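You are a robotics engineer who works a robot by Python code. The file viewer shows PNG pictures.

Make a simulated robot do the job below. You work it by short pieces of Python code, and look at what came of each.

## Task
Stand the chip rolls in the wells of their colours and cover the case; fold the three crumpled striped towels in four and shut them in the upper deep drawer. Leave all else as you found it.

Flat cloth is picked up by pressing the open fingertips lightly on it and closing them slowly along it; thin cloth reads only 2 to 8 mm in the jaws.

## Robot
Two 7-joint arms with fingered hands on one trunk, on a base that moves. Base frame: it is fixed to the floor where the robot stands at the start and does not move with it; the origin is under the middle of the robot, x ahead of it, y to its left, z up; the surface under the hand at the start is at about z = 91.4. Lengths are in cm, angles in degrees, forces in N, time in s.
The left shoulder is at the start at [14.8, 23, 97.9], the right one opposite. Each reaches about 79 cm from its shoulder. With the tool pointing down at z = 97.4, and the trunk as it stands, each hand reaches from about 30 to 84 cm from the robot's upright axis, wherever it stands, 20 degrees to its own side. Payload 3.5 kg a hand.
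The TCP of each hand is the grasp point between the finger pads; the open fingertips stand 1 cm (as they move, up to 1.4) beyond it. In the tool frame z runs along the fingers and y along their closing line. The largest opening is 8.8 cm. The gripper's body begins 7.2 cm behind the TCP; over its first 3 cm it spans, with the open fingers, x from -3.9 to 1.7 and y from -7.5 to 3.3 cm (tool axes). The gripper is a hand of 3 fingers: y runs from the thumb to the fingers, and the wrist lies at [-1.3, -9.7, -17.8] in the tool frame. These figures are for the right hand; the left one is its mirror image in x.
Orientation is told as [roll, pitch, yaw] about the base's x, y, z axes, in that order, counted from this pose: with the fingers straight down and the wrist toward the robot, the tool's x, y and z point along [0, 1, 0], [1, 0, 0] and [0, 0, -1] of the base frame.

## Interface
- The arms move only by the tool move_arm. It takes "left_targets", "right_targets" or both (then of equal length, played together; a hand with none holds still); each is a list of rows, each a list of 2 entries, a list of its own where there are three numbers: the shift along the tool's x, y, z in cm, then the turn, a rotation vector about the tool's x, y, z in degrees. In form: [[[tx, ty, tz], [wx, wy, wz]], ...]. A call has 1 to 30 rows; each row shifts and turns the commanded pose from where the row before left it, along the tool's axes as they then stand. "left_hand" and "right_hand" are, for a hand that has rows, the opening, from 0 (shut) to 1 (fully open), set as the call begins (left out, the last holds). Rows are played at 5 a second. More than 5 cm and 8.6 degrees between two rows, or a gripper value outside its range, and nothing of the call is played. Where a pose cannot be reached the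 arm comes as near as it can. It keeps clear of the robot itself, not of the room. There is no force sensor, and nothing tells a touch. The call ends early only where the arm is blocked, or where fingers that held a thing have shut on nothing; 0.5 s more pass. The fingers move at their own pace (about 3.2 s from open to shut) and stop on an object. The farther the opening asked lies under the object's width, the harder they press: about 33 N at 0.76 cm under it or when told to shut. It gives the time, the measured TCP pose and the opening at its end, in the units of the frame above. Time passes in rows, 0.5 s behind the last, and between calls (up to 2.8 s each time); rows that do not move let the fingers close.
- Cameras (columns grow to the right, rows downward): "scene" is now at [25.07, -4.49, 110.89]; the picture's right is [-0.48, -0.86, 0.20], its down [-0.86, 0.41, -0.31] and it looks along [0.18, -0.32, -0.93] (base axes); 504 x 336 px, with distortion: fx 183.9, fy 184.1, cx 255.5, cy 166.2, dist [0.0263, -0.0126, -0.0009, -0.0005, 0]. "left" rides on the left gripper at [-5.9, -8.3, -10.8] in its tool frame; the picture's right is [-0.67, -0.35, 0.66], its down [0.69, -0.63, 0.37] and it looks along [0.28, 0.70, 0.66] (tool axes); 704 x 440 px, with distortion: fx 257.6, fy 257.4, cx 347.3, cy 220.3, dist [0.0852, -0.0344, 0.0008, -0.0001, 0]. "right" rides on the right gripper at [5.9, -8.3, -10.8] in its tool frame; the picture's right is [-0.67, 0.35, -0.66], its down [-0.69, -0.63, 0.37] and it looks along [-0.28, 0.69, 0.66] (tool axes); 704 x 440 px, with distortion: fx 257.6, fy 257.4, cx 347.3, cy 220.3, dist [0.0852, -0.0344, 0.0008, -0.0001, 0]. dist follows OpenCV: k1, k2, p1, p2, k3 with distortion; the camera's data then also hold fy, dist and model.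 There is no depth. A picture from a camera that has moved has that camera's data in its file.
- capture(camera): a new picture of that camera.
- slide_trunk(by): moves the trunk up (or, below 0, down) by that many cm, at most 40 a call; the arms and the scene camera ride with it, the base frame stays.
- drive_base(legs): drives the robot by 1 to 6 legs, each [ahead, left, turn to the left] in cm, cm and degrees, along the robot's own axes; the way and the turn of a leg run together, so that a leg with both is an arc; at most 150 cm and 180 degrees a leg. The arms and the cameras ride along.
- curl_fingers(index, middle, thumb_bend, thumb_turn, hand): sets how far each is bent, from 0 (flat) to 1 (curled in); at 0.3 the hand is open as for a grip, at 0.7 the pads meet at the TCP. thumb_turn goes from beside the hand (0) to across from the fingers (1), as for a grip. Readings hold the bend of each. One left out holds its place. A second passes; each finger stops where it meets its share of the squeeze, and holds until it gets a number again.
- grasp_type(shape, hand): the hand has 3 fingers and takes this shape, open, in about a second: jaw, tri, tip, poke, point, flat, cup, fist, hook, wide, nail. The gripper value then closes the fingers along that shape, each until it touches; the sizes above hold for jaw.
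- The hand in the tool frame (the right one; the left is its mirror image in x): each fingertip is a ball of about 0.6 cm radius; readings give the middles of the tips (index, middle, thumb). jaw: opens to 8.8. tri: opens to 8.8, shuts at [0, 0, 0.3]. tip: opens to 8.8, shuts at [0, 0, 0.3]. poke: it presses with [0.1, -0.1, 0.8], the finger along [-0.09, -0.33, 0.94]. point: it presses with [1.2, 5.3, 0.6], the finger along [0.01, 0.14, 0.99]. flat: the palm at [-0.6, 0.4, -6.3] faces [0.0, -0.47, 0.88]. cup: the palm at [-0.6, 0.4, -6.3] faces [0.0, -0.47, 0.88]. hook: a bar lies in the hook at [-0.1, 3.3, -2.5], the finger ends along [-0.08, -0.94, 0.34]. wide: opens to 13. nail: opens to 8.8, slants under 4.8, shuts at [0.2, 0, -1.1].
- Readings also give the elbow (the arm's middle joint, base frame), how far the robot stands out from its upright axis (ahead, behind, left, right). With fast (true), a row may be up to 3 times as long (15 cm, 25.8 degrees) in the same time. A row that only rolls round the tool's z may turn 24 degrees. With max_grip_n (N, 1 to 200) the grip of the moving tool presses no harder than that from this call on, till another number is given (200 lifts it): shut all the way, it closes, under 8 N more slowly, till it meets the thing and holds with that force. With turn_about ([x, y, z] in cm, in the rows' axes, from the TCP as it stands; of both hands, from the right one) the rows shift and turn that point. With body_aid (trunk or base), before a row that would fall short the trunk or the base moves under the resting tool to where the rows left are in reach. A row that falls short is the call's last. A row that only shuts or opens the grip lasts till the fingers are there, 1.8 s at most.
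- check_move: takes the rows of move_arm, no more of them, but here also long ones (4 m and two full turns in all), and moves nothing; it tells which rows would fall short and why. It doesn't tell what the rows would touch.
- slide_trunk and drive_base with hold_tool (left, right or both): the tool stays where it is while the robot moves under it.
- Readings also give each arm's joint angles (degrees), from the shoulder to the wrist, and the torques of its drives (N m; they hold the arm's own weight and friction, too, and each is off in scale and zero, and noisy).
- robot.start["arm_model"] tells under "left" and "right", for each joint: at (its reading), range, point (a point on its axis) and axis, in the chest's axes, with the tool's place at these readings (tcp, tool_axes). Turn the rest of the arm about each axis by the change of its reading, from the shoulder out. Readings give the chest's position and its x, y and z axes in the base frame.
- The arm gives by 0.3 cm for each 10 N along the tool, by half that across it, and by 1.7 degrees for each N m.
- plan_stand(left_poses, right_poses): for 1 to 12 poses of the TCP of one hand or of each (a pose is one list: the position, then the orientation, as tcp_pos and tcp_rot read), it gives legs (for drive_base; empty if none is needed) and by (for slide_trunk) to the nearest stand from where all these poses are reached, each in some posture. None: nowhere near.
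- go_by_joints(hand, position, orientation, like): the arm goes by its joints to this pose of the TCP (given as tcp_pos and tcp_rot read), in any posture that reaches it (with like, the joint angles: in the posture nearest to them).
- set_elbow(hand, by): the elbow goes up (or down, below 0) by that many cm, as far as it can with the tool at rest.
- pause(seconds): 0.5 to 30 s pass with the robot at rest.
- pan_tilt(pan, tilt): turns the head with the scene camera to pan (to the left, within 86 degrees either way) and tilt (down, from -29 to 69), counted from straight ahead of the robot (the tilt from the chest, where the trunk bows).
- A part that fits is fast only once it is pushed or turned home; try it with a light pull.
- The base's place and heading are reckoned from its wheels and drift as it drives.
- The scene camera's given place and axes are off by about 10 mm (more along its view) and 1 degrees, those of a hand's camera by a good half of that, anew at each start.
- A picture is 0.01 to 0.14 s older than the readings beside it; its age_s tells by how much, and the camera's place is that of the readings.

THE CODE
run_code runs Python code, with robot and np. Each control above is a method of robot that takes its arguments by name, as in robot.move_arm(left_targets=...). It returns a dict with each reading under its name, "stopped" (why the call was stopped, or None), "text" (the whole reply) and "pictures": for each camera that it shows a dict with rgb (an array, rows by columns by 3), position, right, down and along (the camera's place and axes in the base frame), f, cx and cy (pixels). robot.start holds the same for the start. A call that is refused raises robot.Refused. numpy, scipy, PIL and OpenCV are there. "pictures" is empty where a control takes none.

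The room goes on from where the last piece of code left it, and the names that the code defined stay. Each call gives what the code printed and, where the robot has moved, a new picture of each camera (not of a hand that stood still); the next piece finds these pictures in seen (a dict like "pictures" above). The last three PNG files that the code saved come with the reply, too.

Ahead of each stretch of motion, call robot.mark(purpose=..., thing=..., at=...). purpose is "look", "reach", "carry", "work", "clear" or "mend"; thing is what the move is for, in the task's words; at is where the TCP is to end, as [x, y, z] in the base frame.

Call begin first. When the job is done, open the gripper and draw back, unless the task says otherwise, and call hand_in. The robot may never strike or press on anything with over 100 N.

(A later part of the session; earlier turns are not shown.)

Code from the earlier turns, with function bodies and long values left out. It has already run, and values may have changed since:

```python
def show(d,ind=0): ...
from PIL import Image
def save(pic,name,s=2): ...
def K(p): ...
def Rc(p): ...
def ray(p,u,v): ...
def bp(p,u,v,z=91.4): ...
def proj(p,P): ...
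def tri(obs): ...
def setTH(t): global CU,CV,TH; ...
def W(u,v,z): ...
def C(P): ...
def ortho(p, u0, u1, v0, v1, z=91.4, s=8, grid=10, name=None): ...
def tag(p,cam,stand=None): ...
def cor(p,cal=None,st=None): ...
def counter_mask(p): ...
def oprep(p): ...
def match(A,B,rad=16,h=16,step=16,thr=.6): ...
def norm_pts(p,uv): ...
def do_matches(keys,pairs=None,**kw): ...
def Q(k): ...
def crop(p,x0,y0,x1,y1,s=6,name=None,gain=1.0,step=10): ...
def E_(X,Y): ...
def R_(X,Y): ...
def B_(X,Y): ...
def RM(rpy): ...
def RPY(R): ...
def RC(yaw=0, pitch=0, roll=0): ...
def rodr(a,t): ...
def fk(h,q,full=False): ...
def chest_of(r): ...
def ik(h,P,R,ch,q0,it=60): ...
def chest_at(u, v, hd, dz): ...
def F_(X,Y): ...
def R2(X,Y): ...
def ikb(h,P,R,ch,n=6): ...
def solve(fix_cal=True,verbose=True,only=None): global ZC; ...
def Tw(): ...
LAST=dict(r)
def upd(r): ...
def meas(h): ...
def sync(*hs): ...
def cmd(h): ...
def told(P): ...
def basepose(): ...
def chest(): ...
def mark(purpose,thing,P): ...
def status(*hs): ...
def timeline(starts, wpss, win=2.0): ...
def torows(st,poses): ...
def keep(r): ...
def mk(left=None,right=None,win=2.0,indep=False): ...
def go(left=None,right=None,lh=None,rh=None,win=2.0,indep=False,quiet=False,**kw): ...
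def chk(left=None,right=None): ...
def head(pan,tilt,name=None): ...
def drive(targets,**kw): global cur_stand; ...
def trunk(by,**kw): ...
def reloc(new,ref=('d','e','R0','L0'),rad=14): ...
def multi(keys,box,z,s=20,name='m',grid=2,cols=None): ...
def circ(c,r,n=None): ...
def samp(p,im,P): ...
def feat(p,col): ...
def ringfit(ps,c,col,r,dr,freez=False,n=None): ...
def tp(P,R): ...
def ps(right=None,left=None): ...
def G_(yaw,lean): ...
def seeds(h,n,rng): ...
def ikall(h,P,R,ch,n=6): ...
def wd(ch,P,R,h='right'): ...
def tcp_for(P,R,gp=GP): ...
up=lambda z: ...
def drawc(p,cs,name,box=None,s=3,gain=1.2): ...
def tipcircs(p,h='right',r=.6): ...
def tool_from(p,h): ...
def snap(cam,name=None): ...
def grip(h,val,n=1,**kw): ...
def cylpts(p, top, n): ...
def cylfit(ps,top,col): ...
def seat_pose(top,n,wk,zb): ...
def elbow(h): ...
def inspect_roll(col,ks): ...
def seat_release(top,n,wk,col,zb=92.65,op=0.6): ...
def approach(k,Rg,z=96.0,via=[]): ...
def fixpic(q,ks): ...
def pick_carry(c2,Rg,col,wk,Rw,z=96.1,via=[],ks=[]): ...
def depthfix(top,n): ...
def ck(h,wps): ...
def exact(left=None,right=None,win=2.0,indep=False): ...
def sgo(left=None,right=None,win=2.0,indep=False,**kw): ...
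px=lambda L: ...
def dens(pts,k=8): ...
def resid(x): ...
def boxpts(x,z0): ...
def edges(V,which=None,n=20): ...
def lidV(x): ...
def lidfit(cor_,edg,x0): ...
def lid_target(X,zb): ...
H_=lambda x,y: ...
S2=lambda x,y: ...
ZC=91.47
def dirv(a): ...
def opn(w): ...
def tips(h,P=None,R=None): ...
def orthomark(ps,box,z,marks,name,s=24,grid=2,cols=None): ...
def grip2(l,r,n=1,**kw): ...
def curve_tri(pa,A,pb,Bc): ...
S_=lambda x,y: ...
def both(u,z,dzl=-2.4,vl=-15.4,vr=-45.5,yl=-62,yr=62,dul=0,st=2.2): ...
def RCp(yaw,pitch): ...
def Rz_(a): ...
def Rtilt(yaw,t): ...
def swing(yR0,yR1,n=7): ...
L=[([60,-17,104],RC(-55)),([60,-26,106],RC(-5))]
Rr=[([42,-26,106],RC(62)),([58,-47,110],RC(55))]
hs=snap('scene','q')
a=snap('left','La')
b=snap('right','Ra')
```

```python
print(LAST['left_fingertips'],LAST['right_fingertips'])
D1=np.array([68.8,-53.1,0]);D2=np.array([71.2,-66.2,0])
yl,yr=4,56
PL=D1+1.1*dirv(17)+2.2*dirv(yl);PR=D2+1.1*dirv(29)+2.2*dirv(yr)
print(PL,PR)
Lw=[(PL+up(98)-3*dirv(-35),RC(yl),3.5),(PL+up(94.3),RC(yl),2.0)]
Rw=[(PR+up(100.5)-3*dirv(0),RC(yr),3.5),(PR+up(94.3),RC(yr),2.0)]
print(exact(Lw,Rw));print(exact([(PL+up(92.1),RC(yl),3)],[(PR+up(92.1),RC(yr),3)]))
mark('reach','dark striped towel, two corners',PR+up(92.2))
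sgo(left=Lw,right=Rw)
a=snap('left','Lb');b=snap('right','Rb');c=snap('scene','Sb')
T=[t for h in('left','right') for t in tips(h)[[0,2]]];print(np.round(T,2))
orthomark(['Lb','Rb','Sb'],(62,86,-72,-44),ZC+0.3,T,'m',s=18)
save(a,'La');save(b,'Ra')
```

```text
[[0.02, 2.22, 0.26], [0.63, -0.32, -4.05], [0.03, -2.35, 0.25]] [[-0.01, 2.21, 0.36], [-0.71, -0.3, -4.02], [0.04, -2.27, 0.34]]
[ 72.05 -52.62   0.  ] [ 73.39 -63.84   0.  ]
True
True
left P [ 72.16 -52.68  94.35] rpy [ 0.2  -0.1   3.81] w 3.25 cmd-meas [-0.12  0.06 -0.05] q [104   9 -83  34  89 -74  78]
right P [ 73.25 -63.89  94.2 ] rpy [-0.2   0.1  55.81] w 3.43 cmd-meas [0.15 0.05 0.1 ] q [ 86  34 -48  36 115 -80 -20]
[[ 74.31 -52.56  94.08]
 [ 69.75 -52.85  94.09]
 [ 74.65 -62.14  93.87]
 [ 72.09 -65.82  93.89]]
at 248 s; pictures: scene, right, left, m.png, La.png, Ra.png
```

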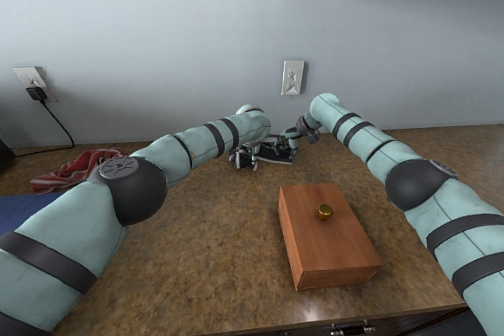

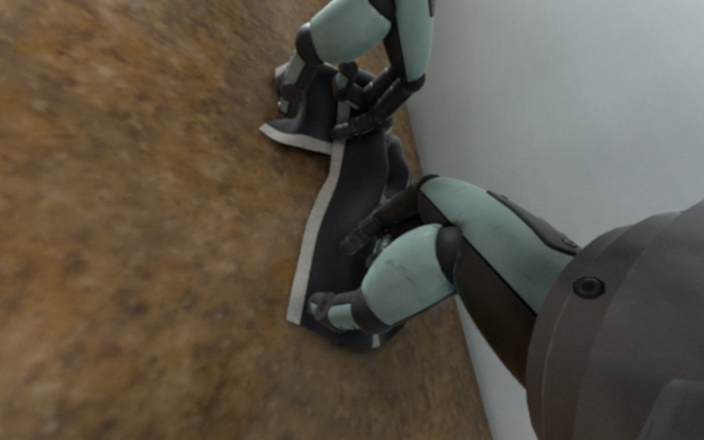

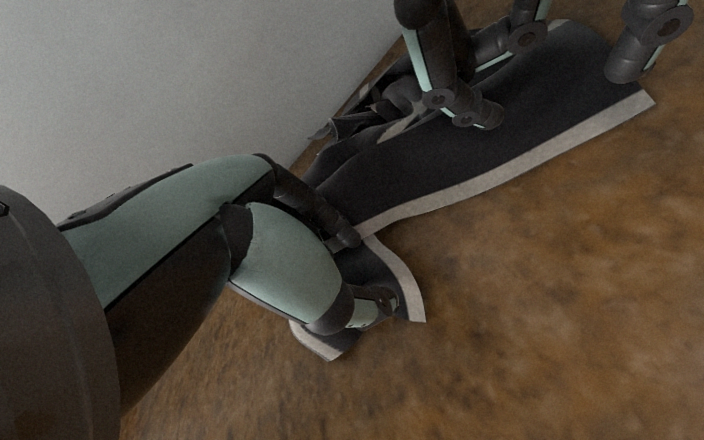

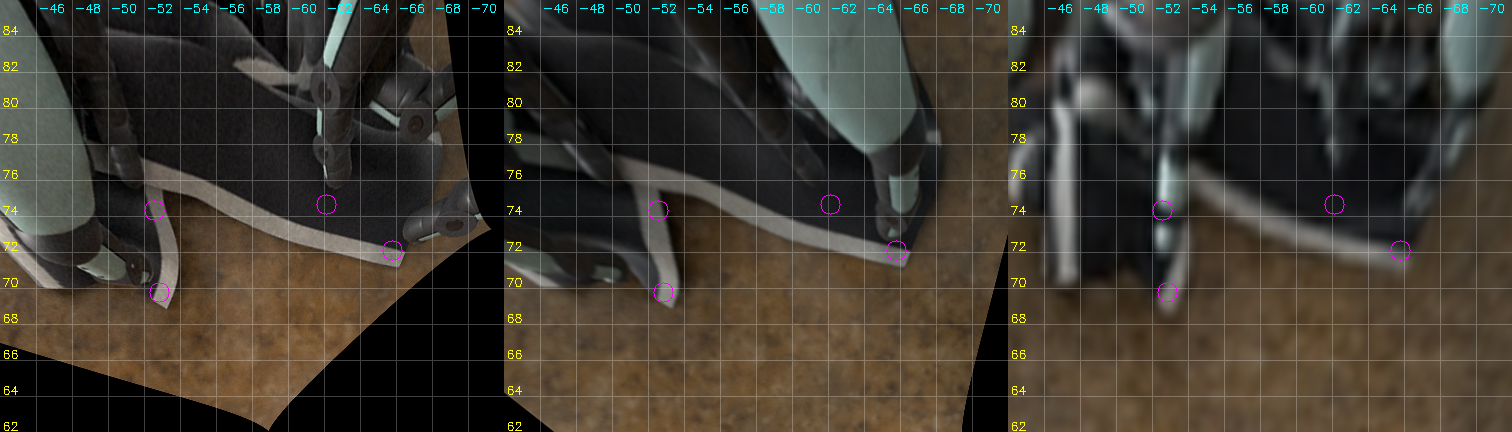

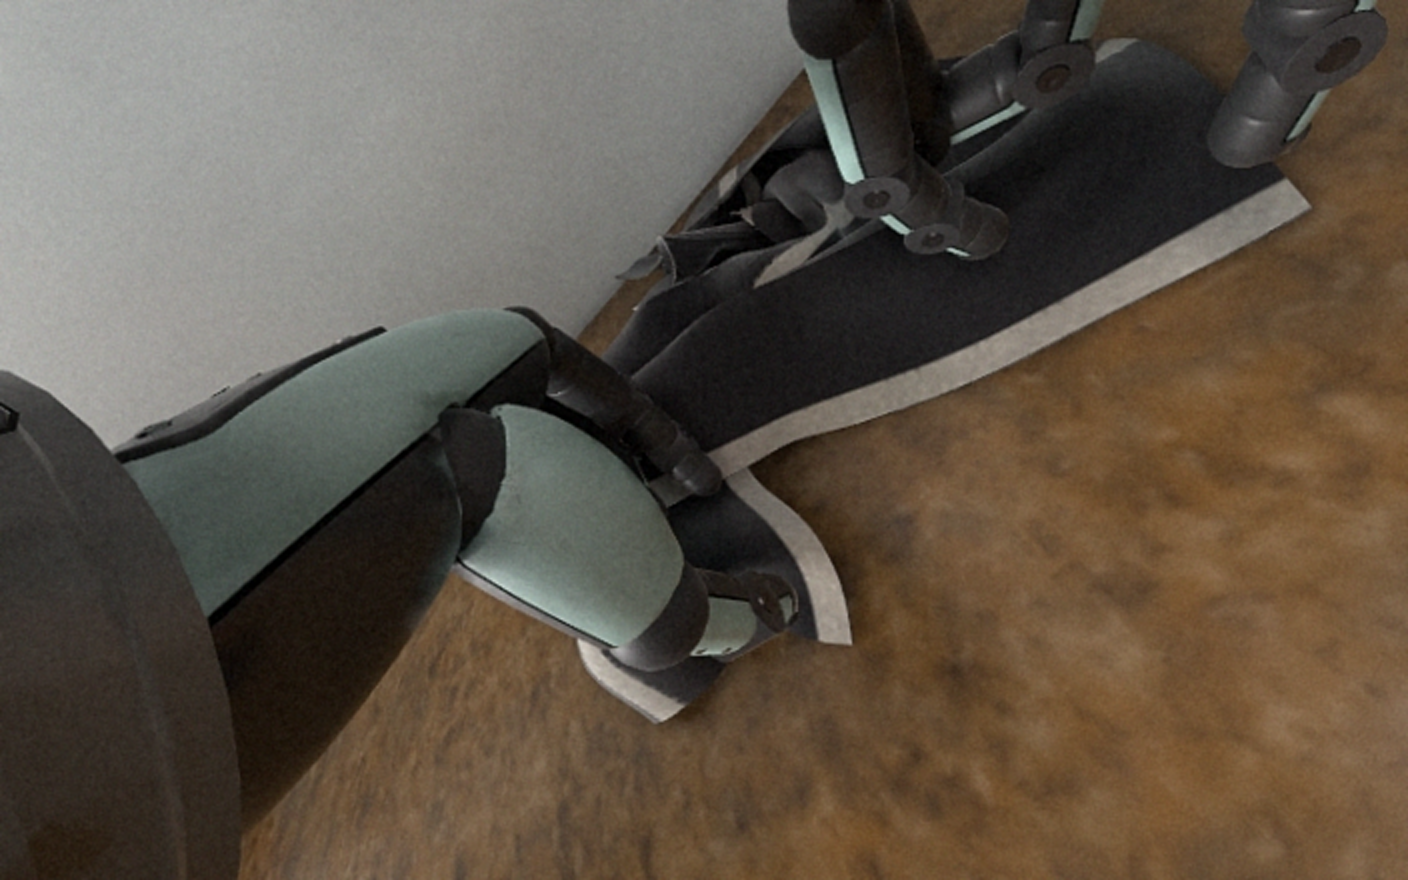

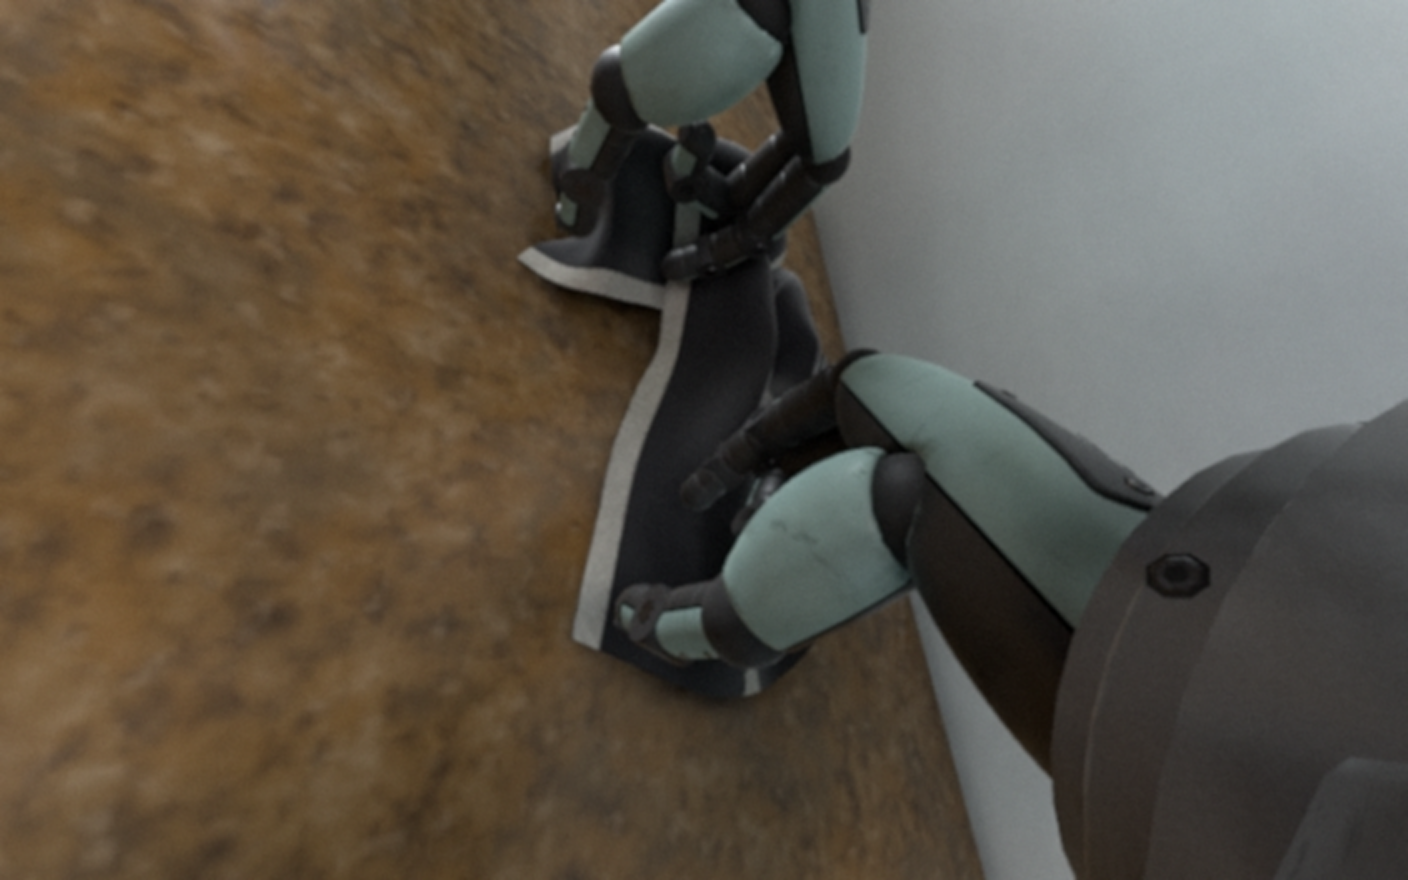

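```python
yl,yr=8,56
PL=np.array([69.85,-52.6,0])+2.35*dirv(yl)+[-0.1,0.05,0];PR=np.array([72.3,-65.5,0])+2.27*dirv(yr)+[0.1,0,0]
sgo(left=[(PL+up(93.2),RC(yl),1.2),(PL+up(92.05),RC(yl),0.7)],right=[(PR+up(93.3),RC(yr),1.2),(PR+up(92.25),RC(yr),0.7)],win=1.0)
print(np.round([t for h in('left','right') for t in tips(h)[[0,2]]],2))
a=snap('left','Lb');b=snap('right','Rb')
grip2(0,0,max_grip_n=7)
status()
a2=snap('left','Lc');b2=snap('right','Rc')
im=np.concatenate([np.concatenate([crop(a,300,0,704,380,s=2,gain=1.5),crop(b,200,30,500,410,s=2,gain=1.5)],1),np.concatenate([crop(a2,300,0,704,380,s=2,gain=1.5),crop(b2,200,30,500,410,s=2,gain=1.5)],1)],0);Image.fromarray(im).save('m.png')
```

```text
left P [ 72.2  -52.27  92.55] rpy [ 0.2  -0.7   7.91] w 3.14 cmd-meas [-0.12  0.05 -0.5 ] q [102   6 -84  30  87 -73  82]
right P [ 73.42 -63.62  92.4 ] rpy [-0.2   0.1  55.91] w 2.84 cmd-meas [ 0.25  0.   -0.15] q [ 86  31 -48  32 114 -78 -24]
[[ 74.32 -51.98  92.14]
 [ 69.87 -52.57  92.27]
 [ 74.21 -62.35  92.24]
 [ 72.5  -65.03  92.29]]
left w 0.85 [[-0.07, 1.3, 0.26], [0.69, -0.31, -4.27], [0.07, -0.08, 0.18]]
right w 0.93 [[0.23, 0.7, 0.15], [-0.67, -0.23, -4.87], [0.05, -0.68, 0.08]]
left P [ 72.21 -52.29  92.46] rpy [-0.1  -0.5   7.91] w 0.85 cmd-meas [-0.13  0.06 -0.41] q [102   7 -84  30  87 -73  82]
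right P [ 73.47 -63.59  92.38] rpy [-0.2   0.   55.91] w 0.93 cmd-meas [ 0.2  -0.03 -0.13] q [ 86  31 -48  32 114 -78 -24]
at 253 s; pictures: scene, right, left, m.png
```

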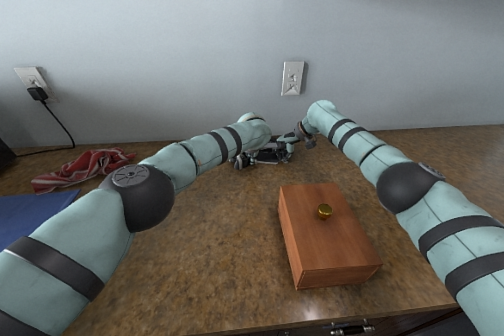

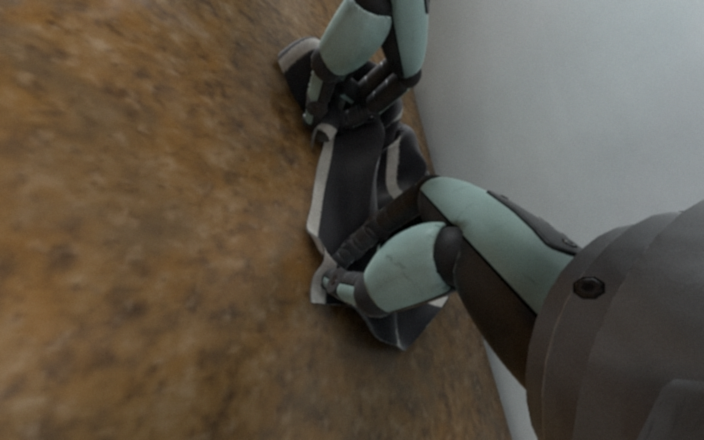

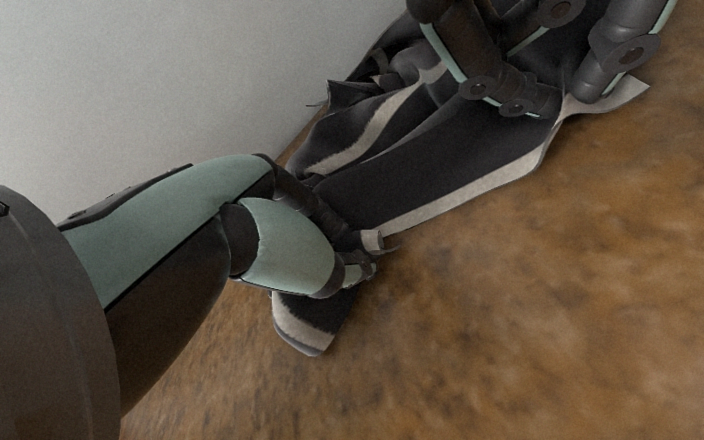

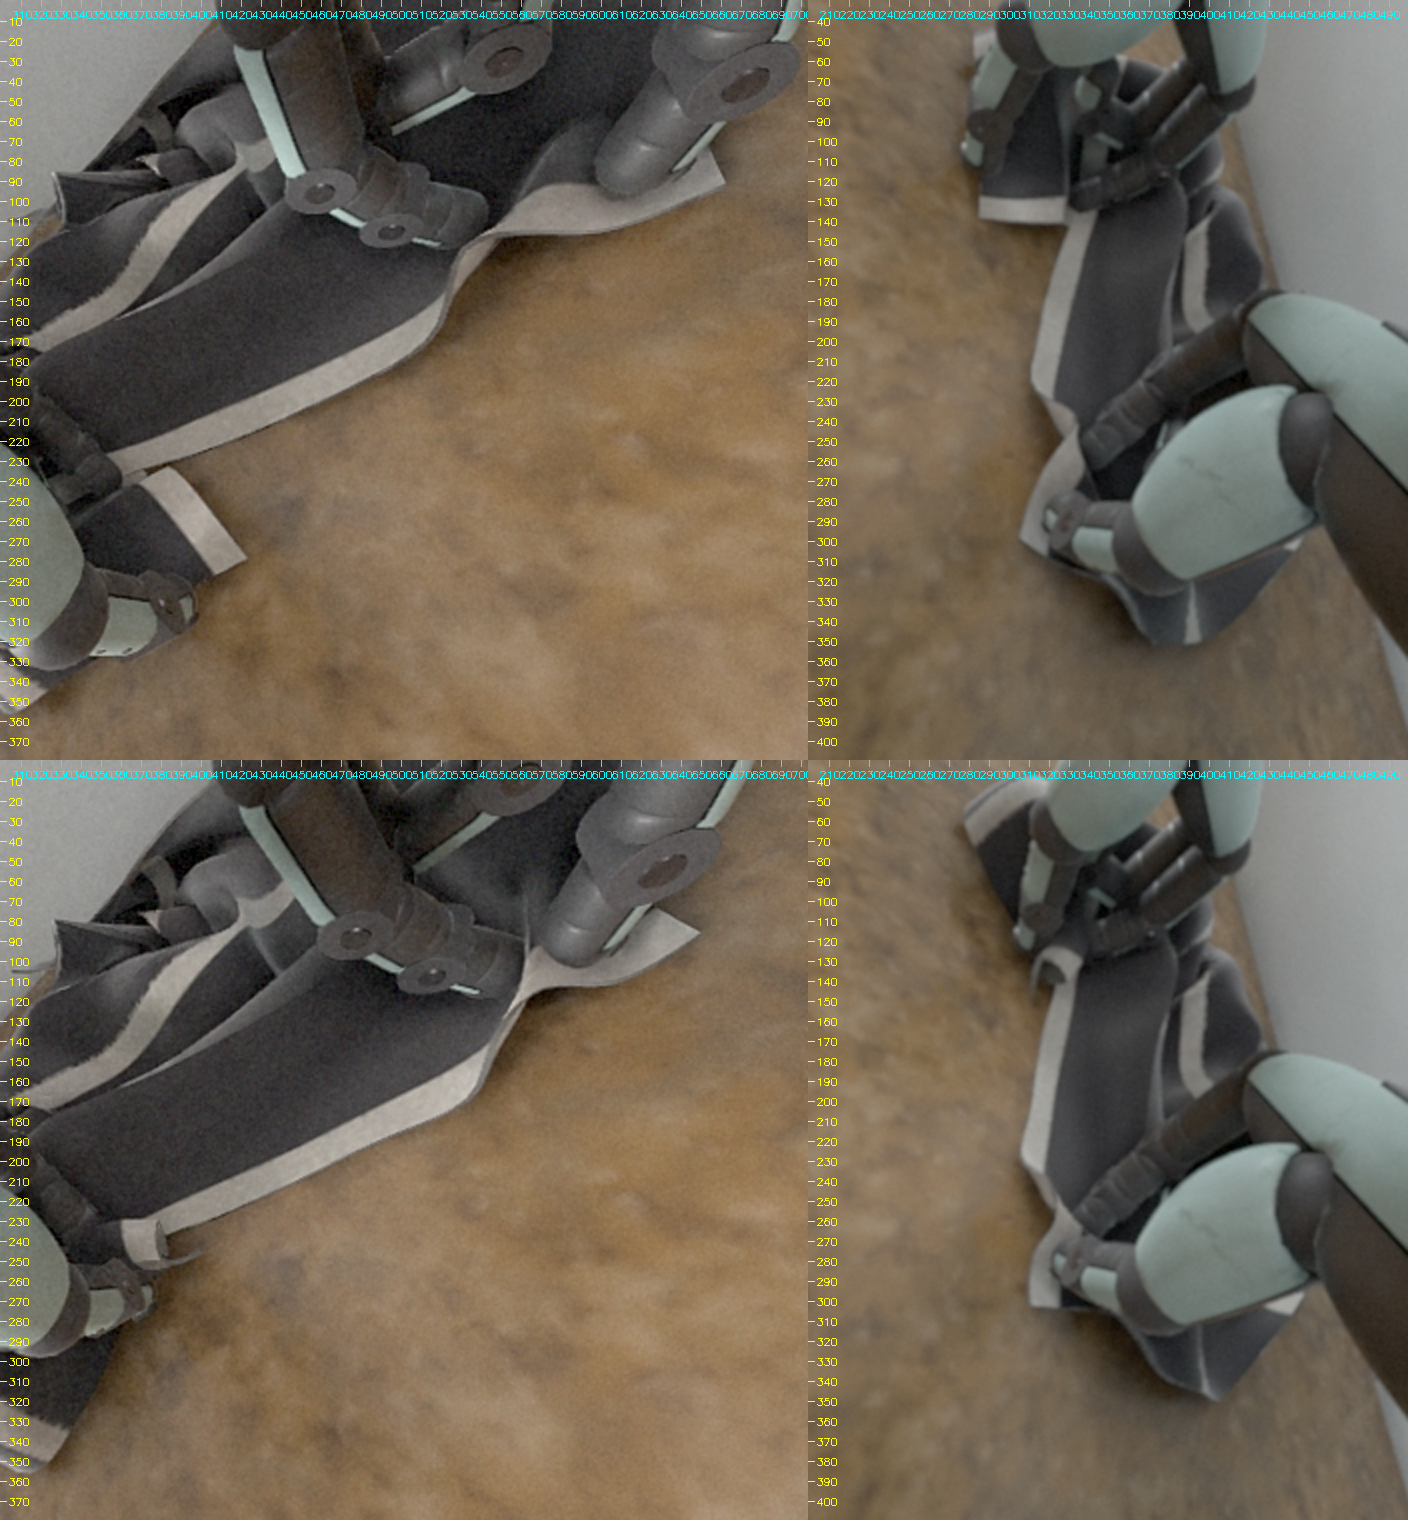

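```python
a2=snap('left','Lc');b2=snap('right','Rc');c2=snap('scene','Sc')
im=np.concatenate([crop(a2,290,160,420,340,s=6,gain=2.0),crop(b2,270,20,400,200,s=6,gain=2.0)],1);Image.fromarray(im).save('m.png')
T=[t for h in('left','right') for t in tips(h)[[0,2]]];print(np.round(T,2))
orthomark(['Lb','Rb','Lc','Rc'],(64,84,-70,-44),ZC+0.3,T,'m2',s=24,cols=2)
print(LAST['left_grip_width'],LAST['right_grip_width'])
```

```text
[[ 73.43 -52.23  92.22]
 [ 72.04 -52.28  92.29]
 [ 73.82 -62.98  92.29]
 [ 73.19 -64.22  92.35]]
0.85 0.93
at 253 s; pictures: m.png, m2.png
```

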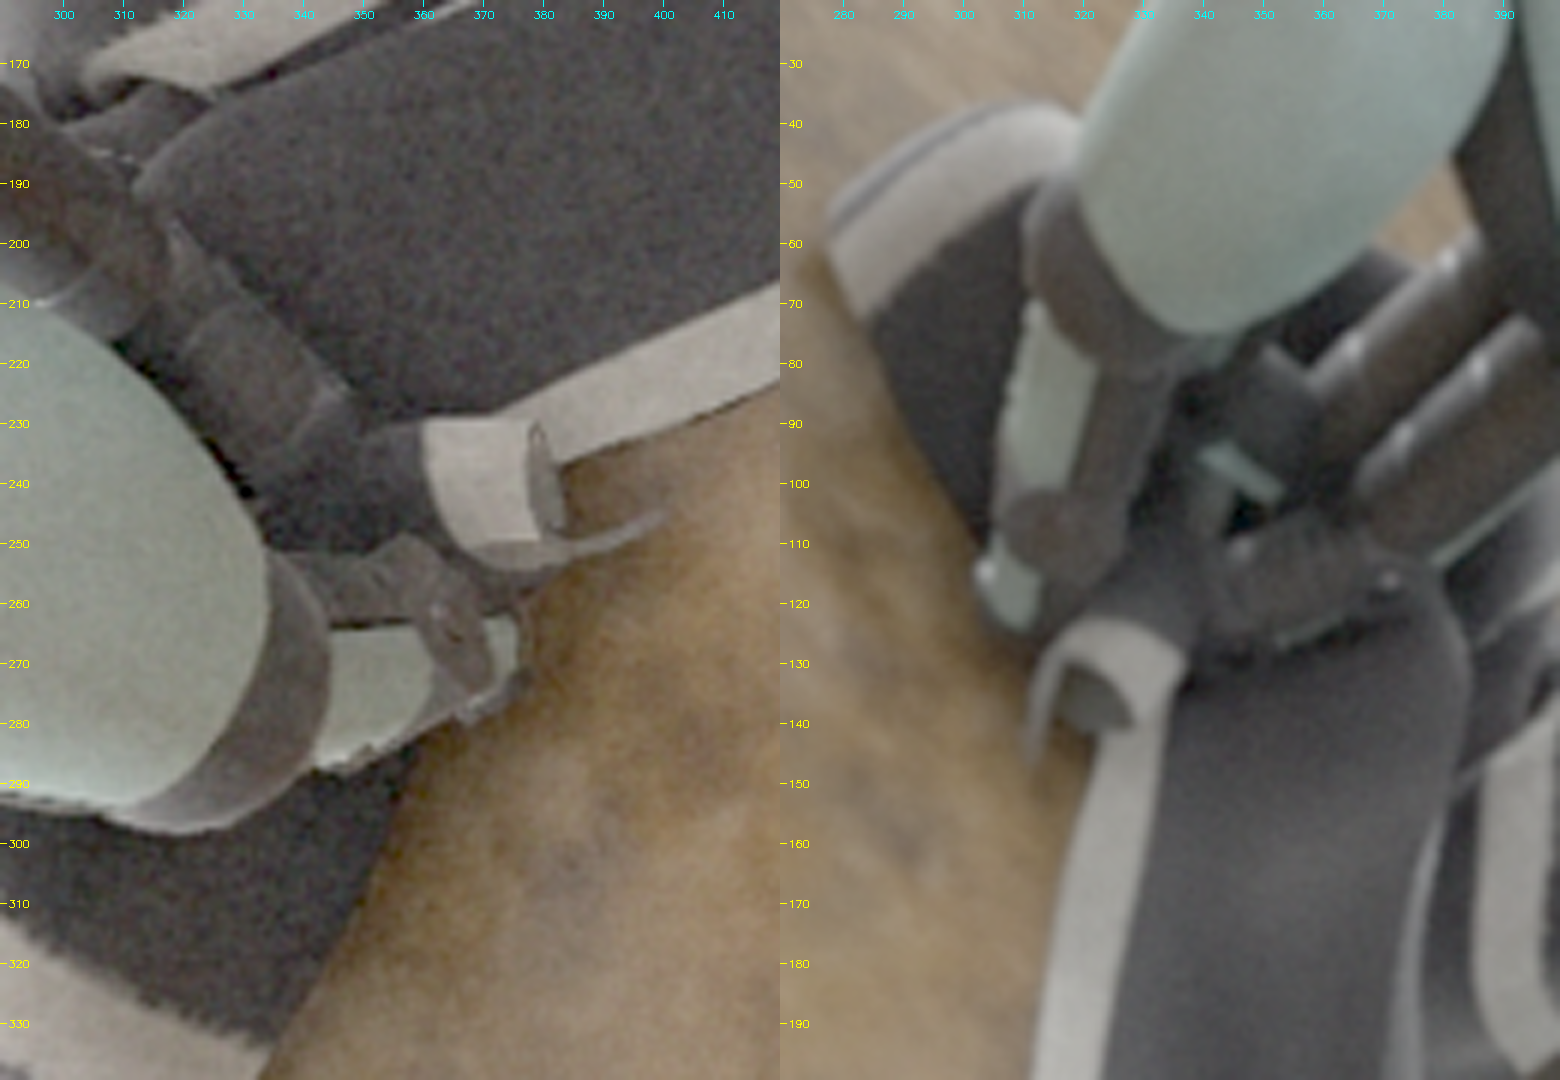

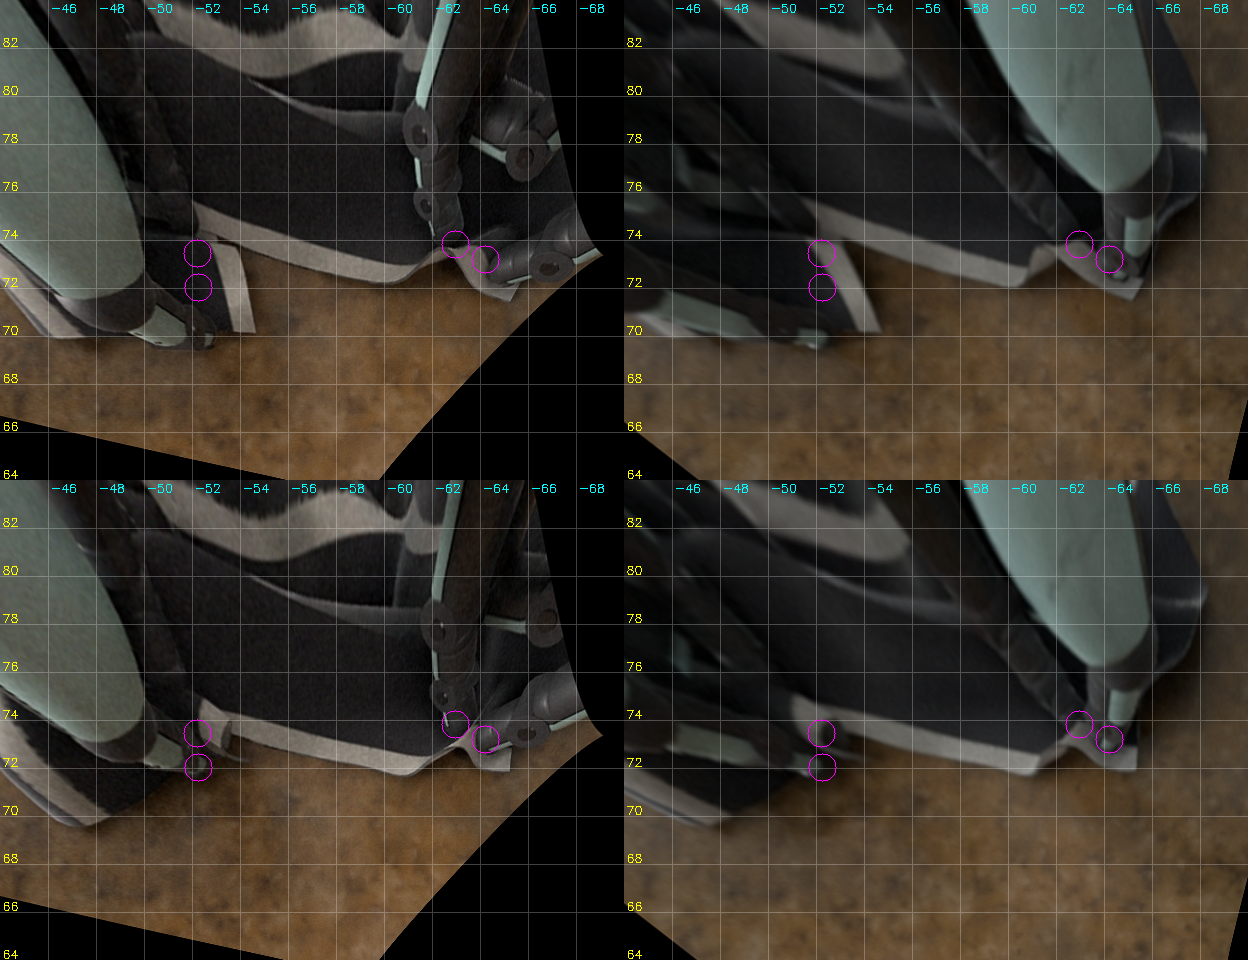

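```python
mark('work','dark striped towel, lift by two corners',np.array([50.5,-53.5,118.8]))
PL0,_=cmd('left');PR0,_=cmd('right')
sgo(left=[(PL0+[-0.2,0,1.5],RC(8),0.8),(PL0+[-2.5,1.0,5],RC(2),1.6)],right=[(PR0+[-0.2,0,1.5],RC(56),0.8),(PR0+[-2.0,0.5,6.5],RC(57),1.6)],win=1.0,lh=0,rh=0,max_grip_n=10)
a2=snap('left','Lc');b2=snap('right','Rc');c2=snap('scene','Sc')
print(LAST['left_fingertips'],LAST['right_fingertips'])
im=np.concatenate([crop(a2,250,0,704,380,s=2,gain=1.6),crop(b2,170,0,500,380,s=2,gain=1.6)],1);Image.fromarray(im).save('m.png')
```

```text
left P [ 69.59 -51.23  97.14] rpy [ 0.   -0.3   2.21] w 0.82 cmd-meas [-0.02  0.   -0.09] q [106  21 -84  55  90 -79  89]
right P [ 71.46 -63.1   98.76] rpy [-0.2   0.2  56.91] w 0.69 cmd-meas [ 0.21 -0.02 -0.01] q [ 88  40 -51  48 118 -83 -11]
[[-0.11, 1.25, 0.24], [0.7, -0.23, -4.85], [-0.1, 0.01, 0.15]] [[0.23, 0.7, 0.15], [-0.67, -0.23, -4.87], [0.04, -0.61, 0.1]]
at 255 s; pictures: scene, right, left, m.png
```

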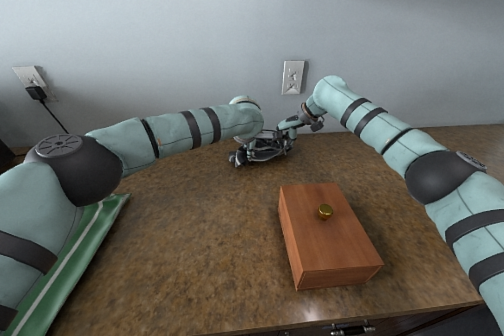

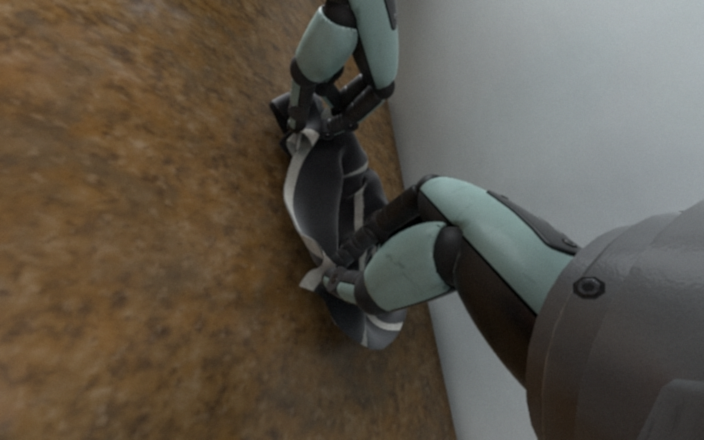

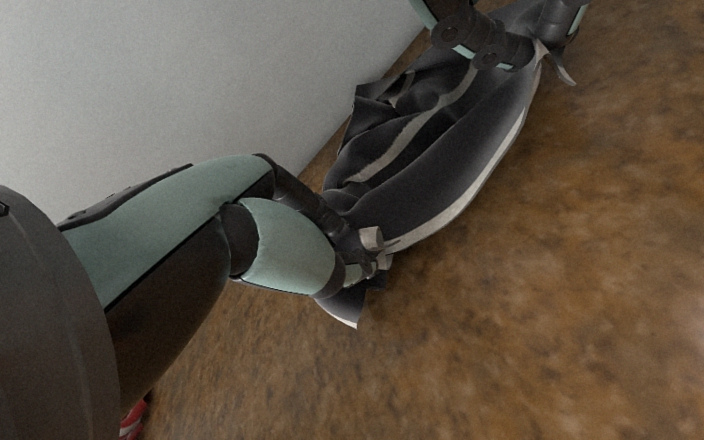

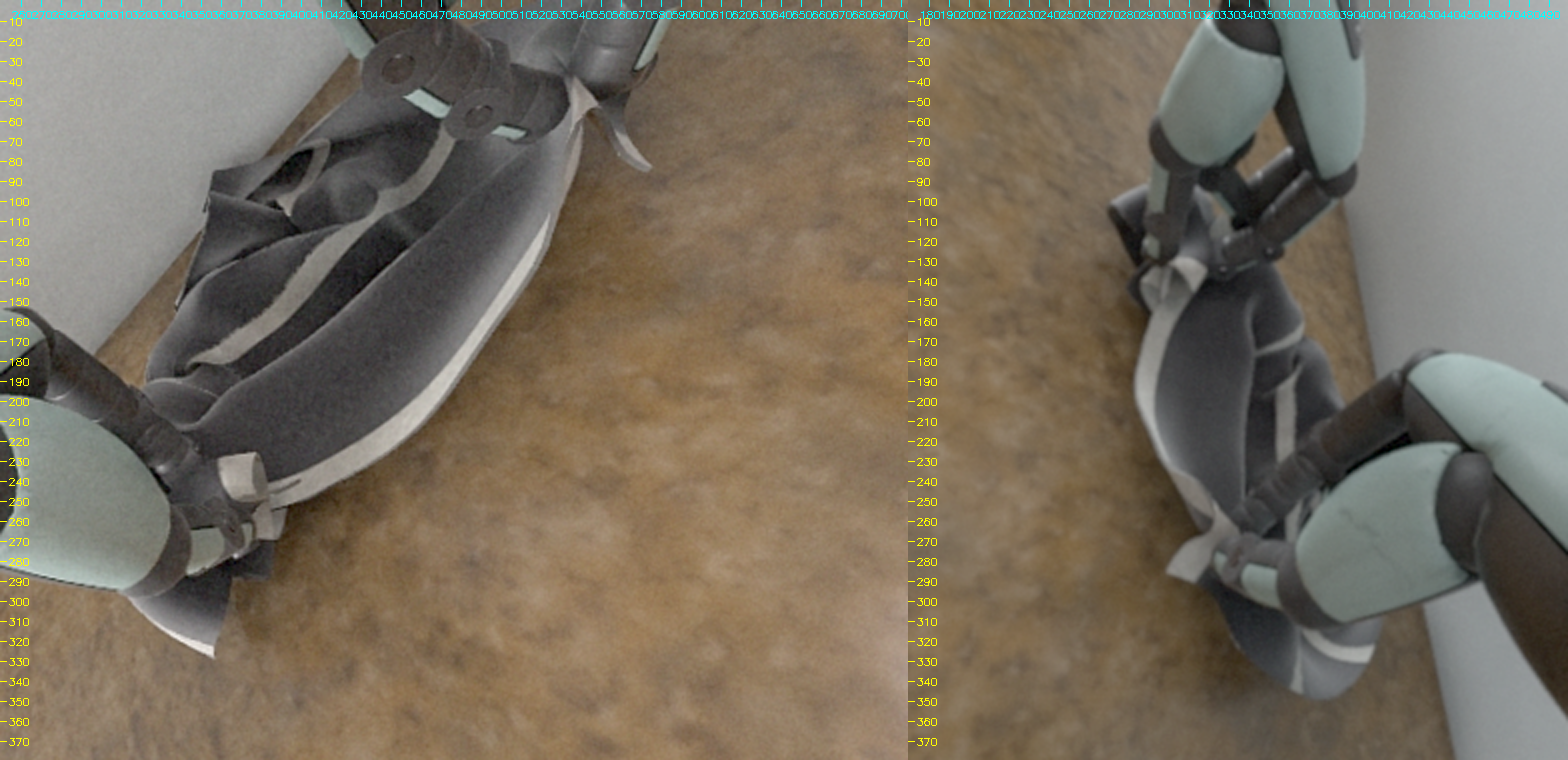

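```python
im=np.concatenate([crop(a2,320,190,440,310,s=7,gain=1.8),crop(b2,255,90,375,210,s=7,gain=1.8)],1);Image.fromarray(im).save('m.png')
T=tips('left');print(T)
for t in T[[0,2]]: print(proj(a2,t),proj(b2,t))
Image.fromarray(crop(c2,215,115,320,185,s=10,gain=1.6)).save('m2.png')
```

```text
[[ 70.79 -51.34  96.9 ]
 [ 69.26 -50.59 101.99]
 [ 69.55 -51.38  96.99]]
[[360.02 248.29]] [[308.62 133.25]]
[[367.63 263.91]] [[295.78 125.96]]
at 255 s; pictures: m.png, m2.png
```

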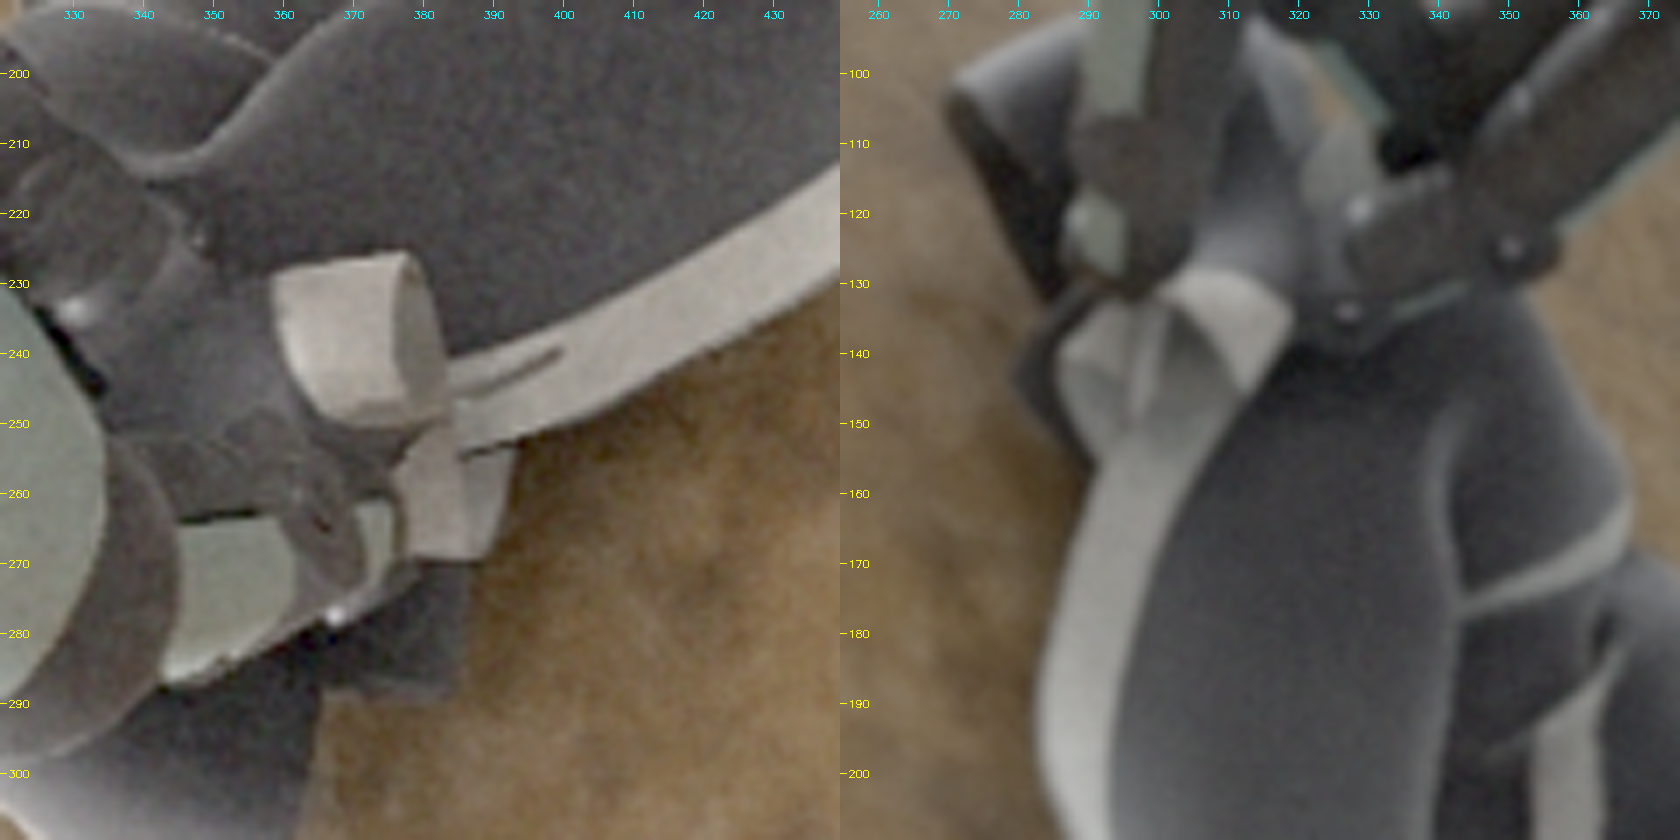

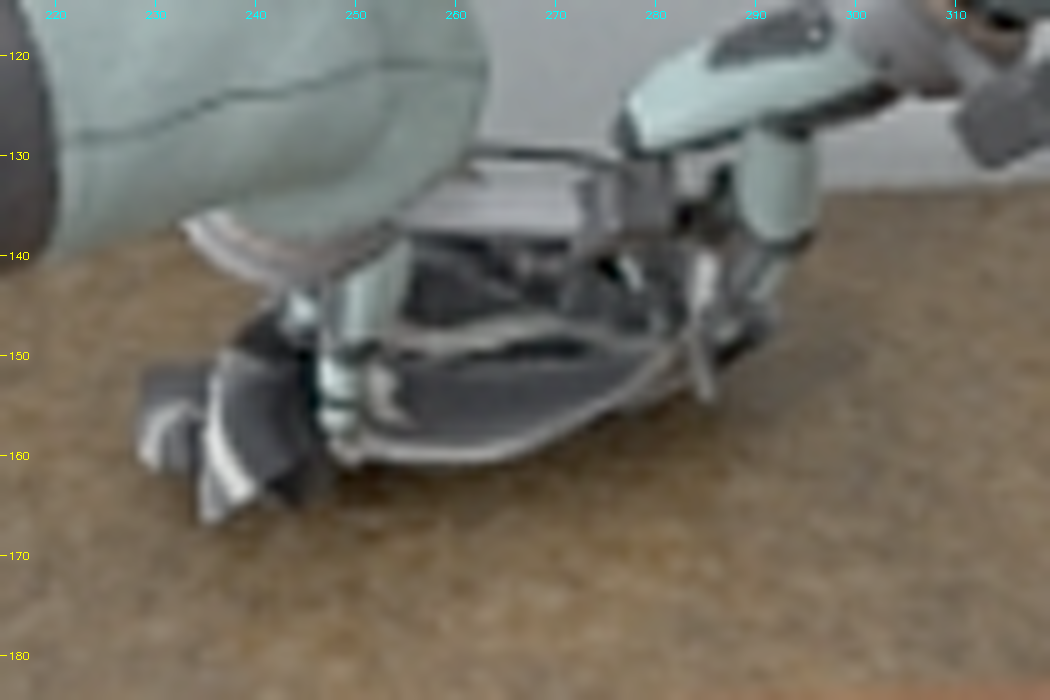

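```python
mark('work','dark striped towel, lift by two corners',np.array([54.5,-51,118.8]))
Lw=[(np.array([66,-46,104.]),RC(-15),2.6),(np.array([60.5,-36.5,112.5]),RC(-42),2.6)]
Rw=[(np.array([67.5,-61,105.]),RC(60),2.6),(np.array([61,-56.5,113.]),RC(64),2.6)]
L2=[(np.array([54.5,-24,118.5]),RC(-66),2.6)];R2=[(np.array([54.5,-50.5,118.8]),RC(66),2.6)]
print(exact(Lw+L2,Rw+R2))
sgo(left=Lw,right=Rw)
a2=snap('left','Lc');b2=snap('right','Rc');c2=snap('scene','Sc')
print(LAST['left_fingertips'],LAST['right_fingertips'])
Image.fromarray(crop(c2,130,30,380,230,s=5,gain=1.5)).save('m2.png')
```

```text
True
left P [ 60.59 -36.53 112.49] rpy [  0.1   -0.3  -41.89] w 0.8 cmd-meas [-0.09  0.03  0.01] q [104  61 -65  89 120 -81  35]
right P [ 60.86 -56.42 112.91] rpy [-0.1   0.1  64.01] w 0.69 cmd-meas [ 0.14 -0.08  0.09] q [ 98  50 -51  76 129 -94  15]
[[0.01, 1.24, 0.25], [0.7, -0.23, -4.85], [-0.1, 0.01, 0.15]] [[0.23, 0.7, 0.15], [-0.67, -0.23, -4.87], [0.04, -0.61, 0.1]]
at 259 s; pictures: scene, right, left, m2.png
```

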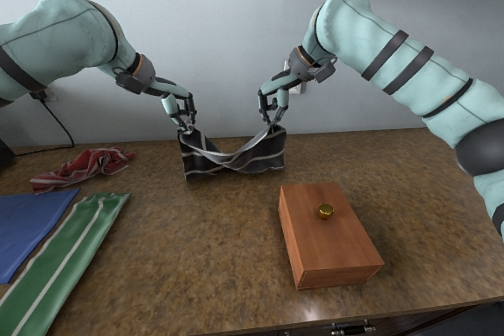

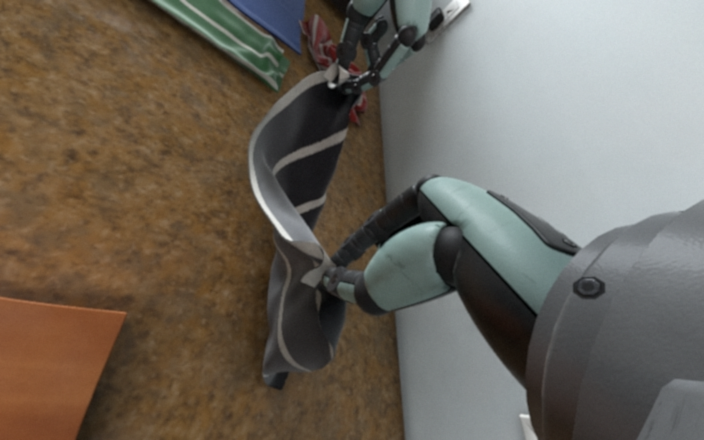

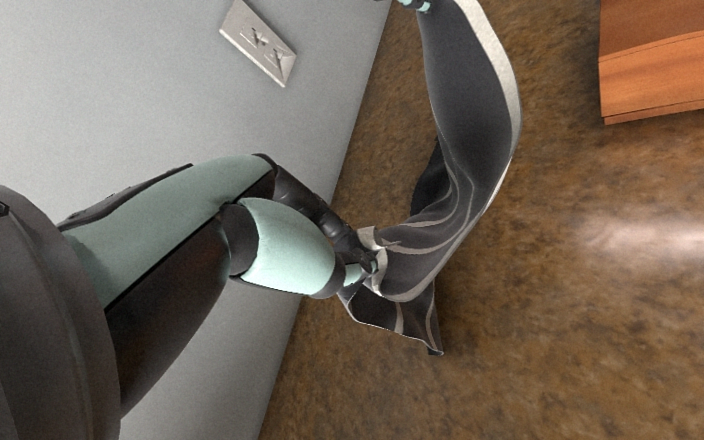

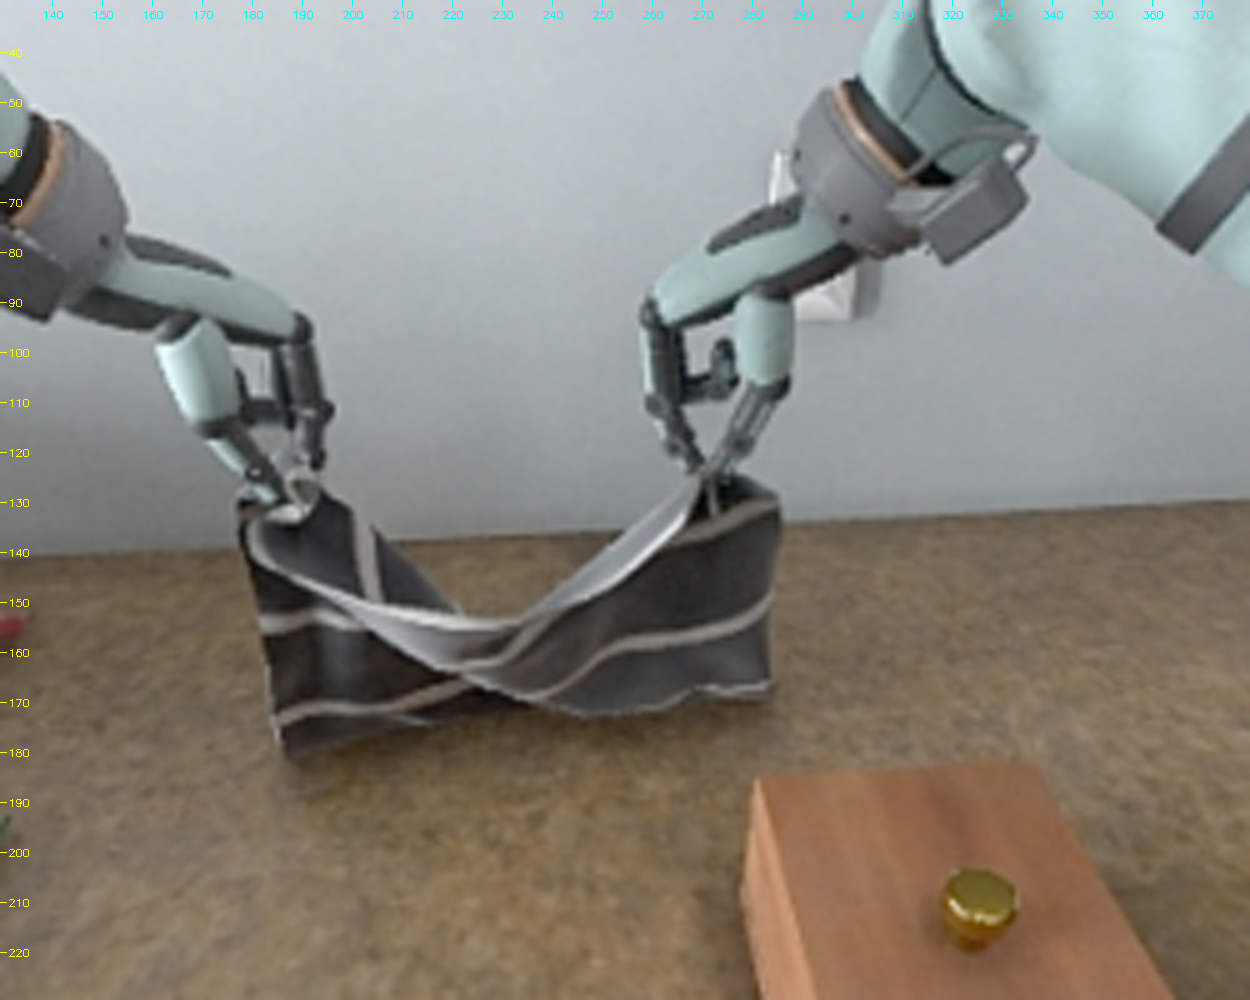

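```python
Image.fromarray(crop(a2,310,0,560,380,s=4,gain=1.9)).save('m.png')
Image.fromarray(crop(b2,220,40,420,400,s=4,gain=1.9)).save('m2.png')
Image.fromarray(crop(c2,165,105,300,195,s=11,gain=1.9)).save('m3.png')
print(tri([(a2,442,352),(c2,187,180)]),tri([(b2,278,388),(c2,284,168)]))
```

```text
(array([ 63.86, -31.79,  93.25]), [0.03458368628410221, 0.034583686284120486]) (array([ 70.15, -63.45,  90.5 ]), [0.018428378358645452, 0.018428378358648356])
at 259 s; pictures: m.png, m2.png, m3.png
```

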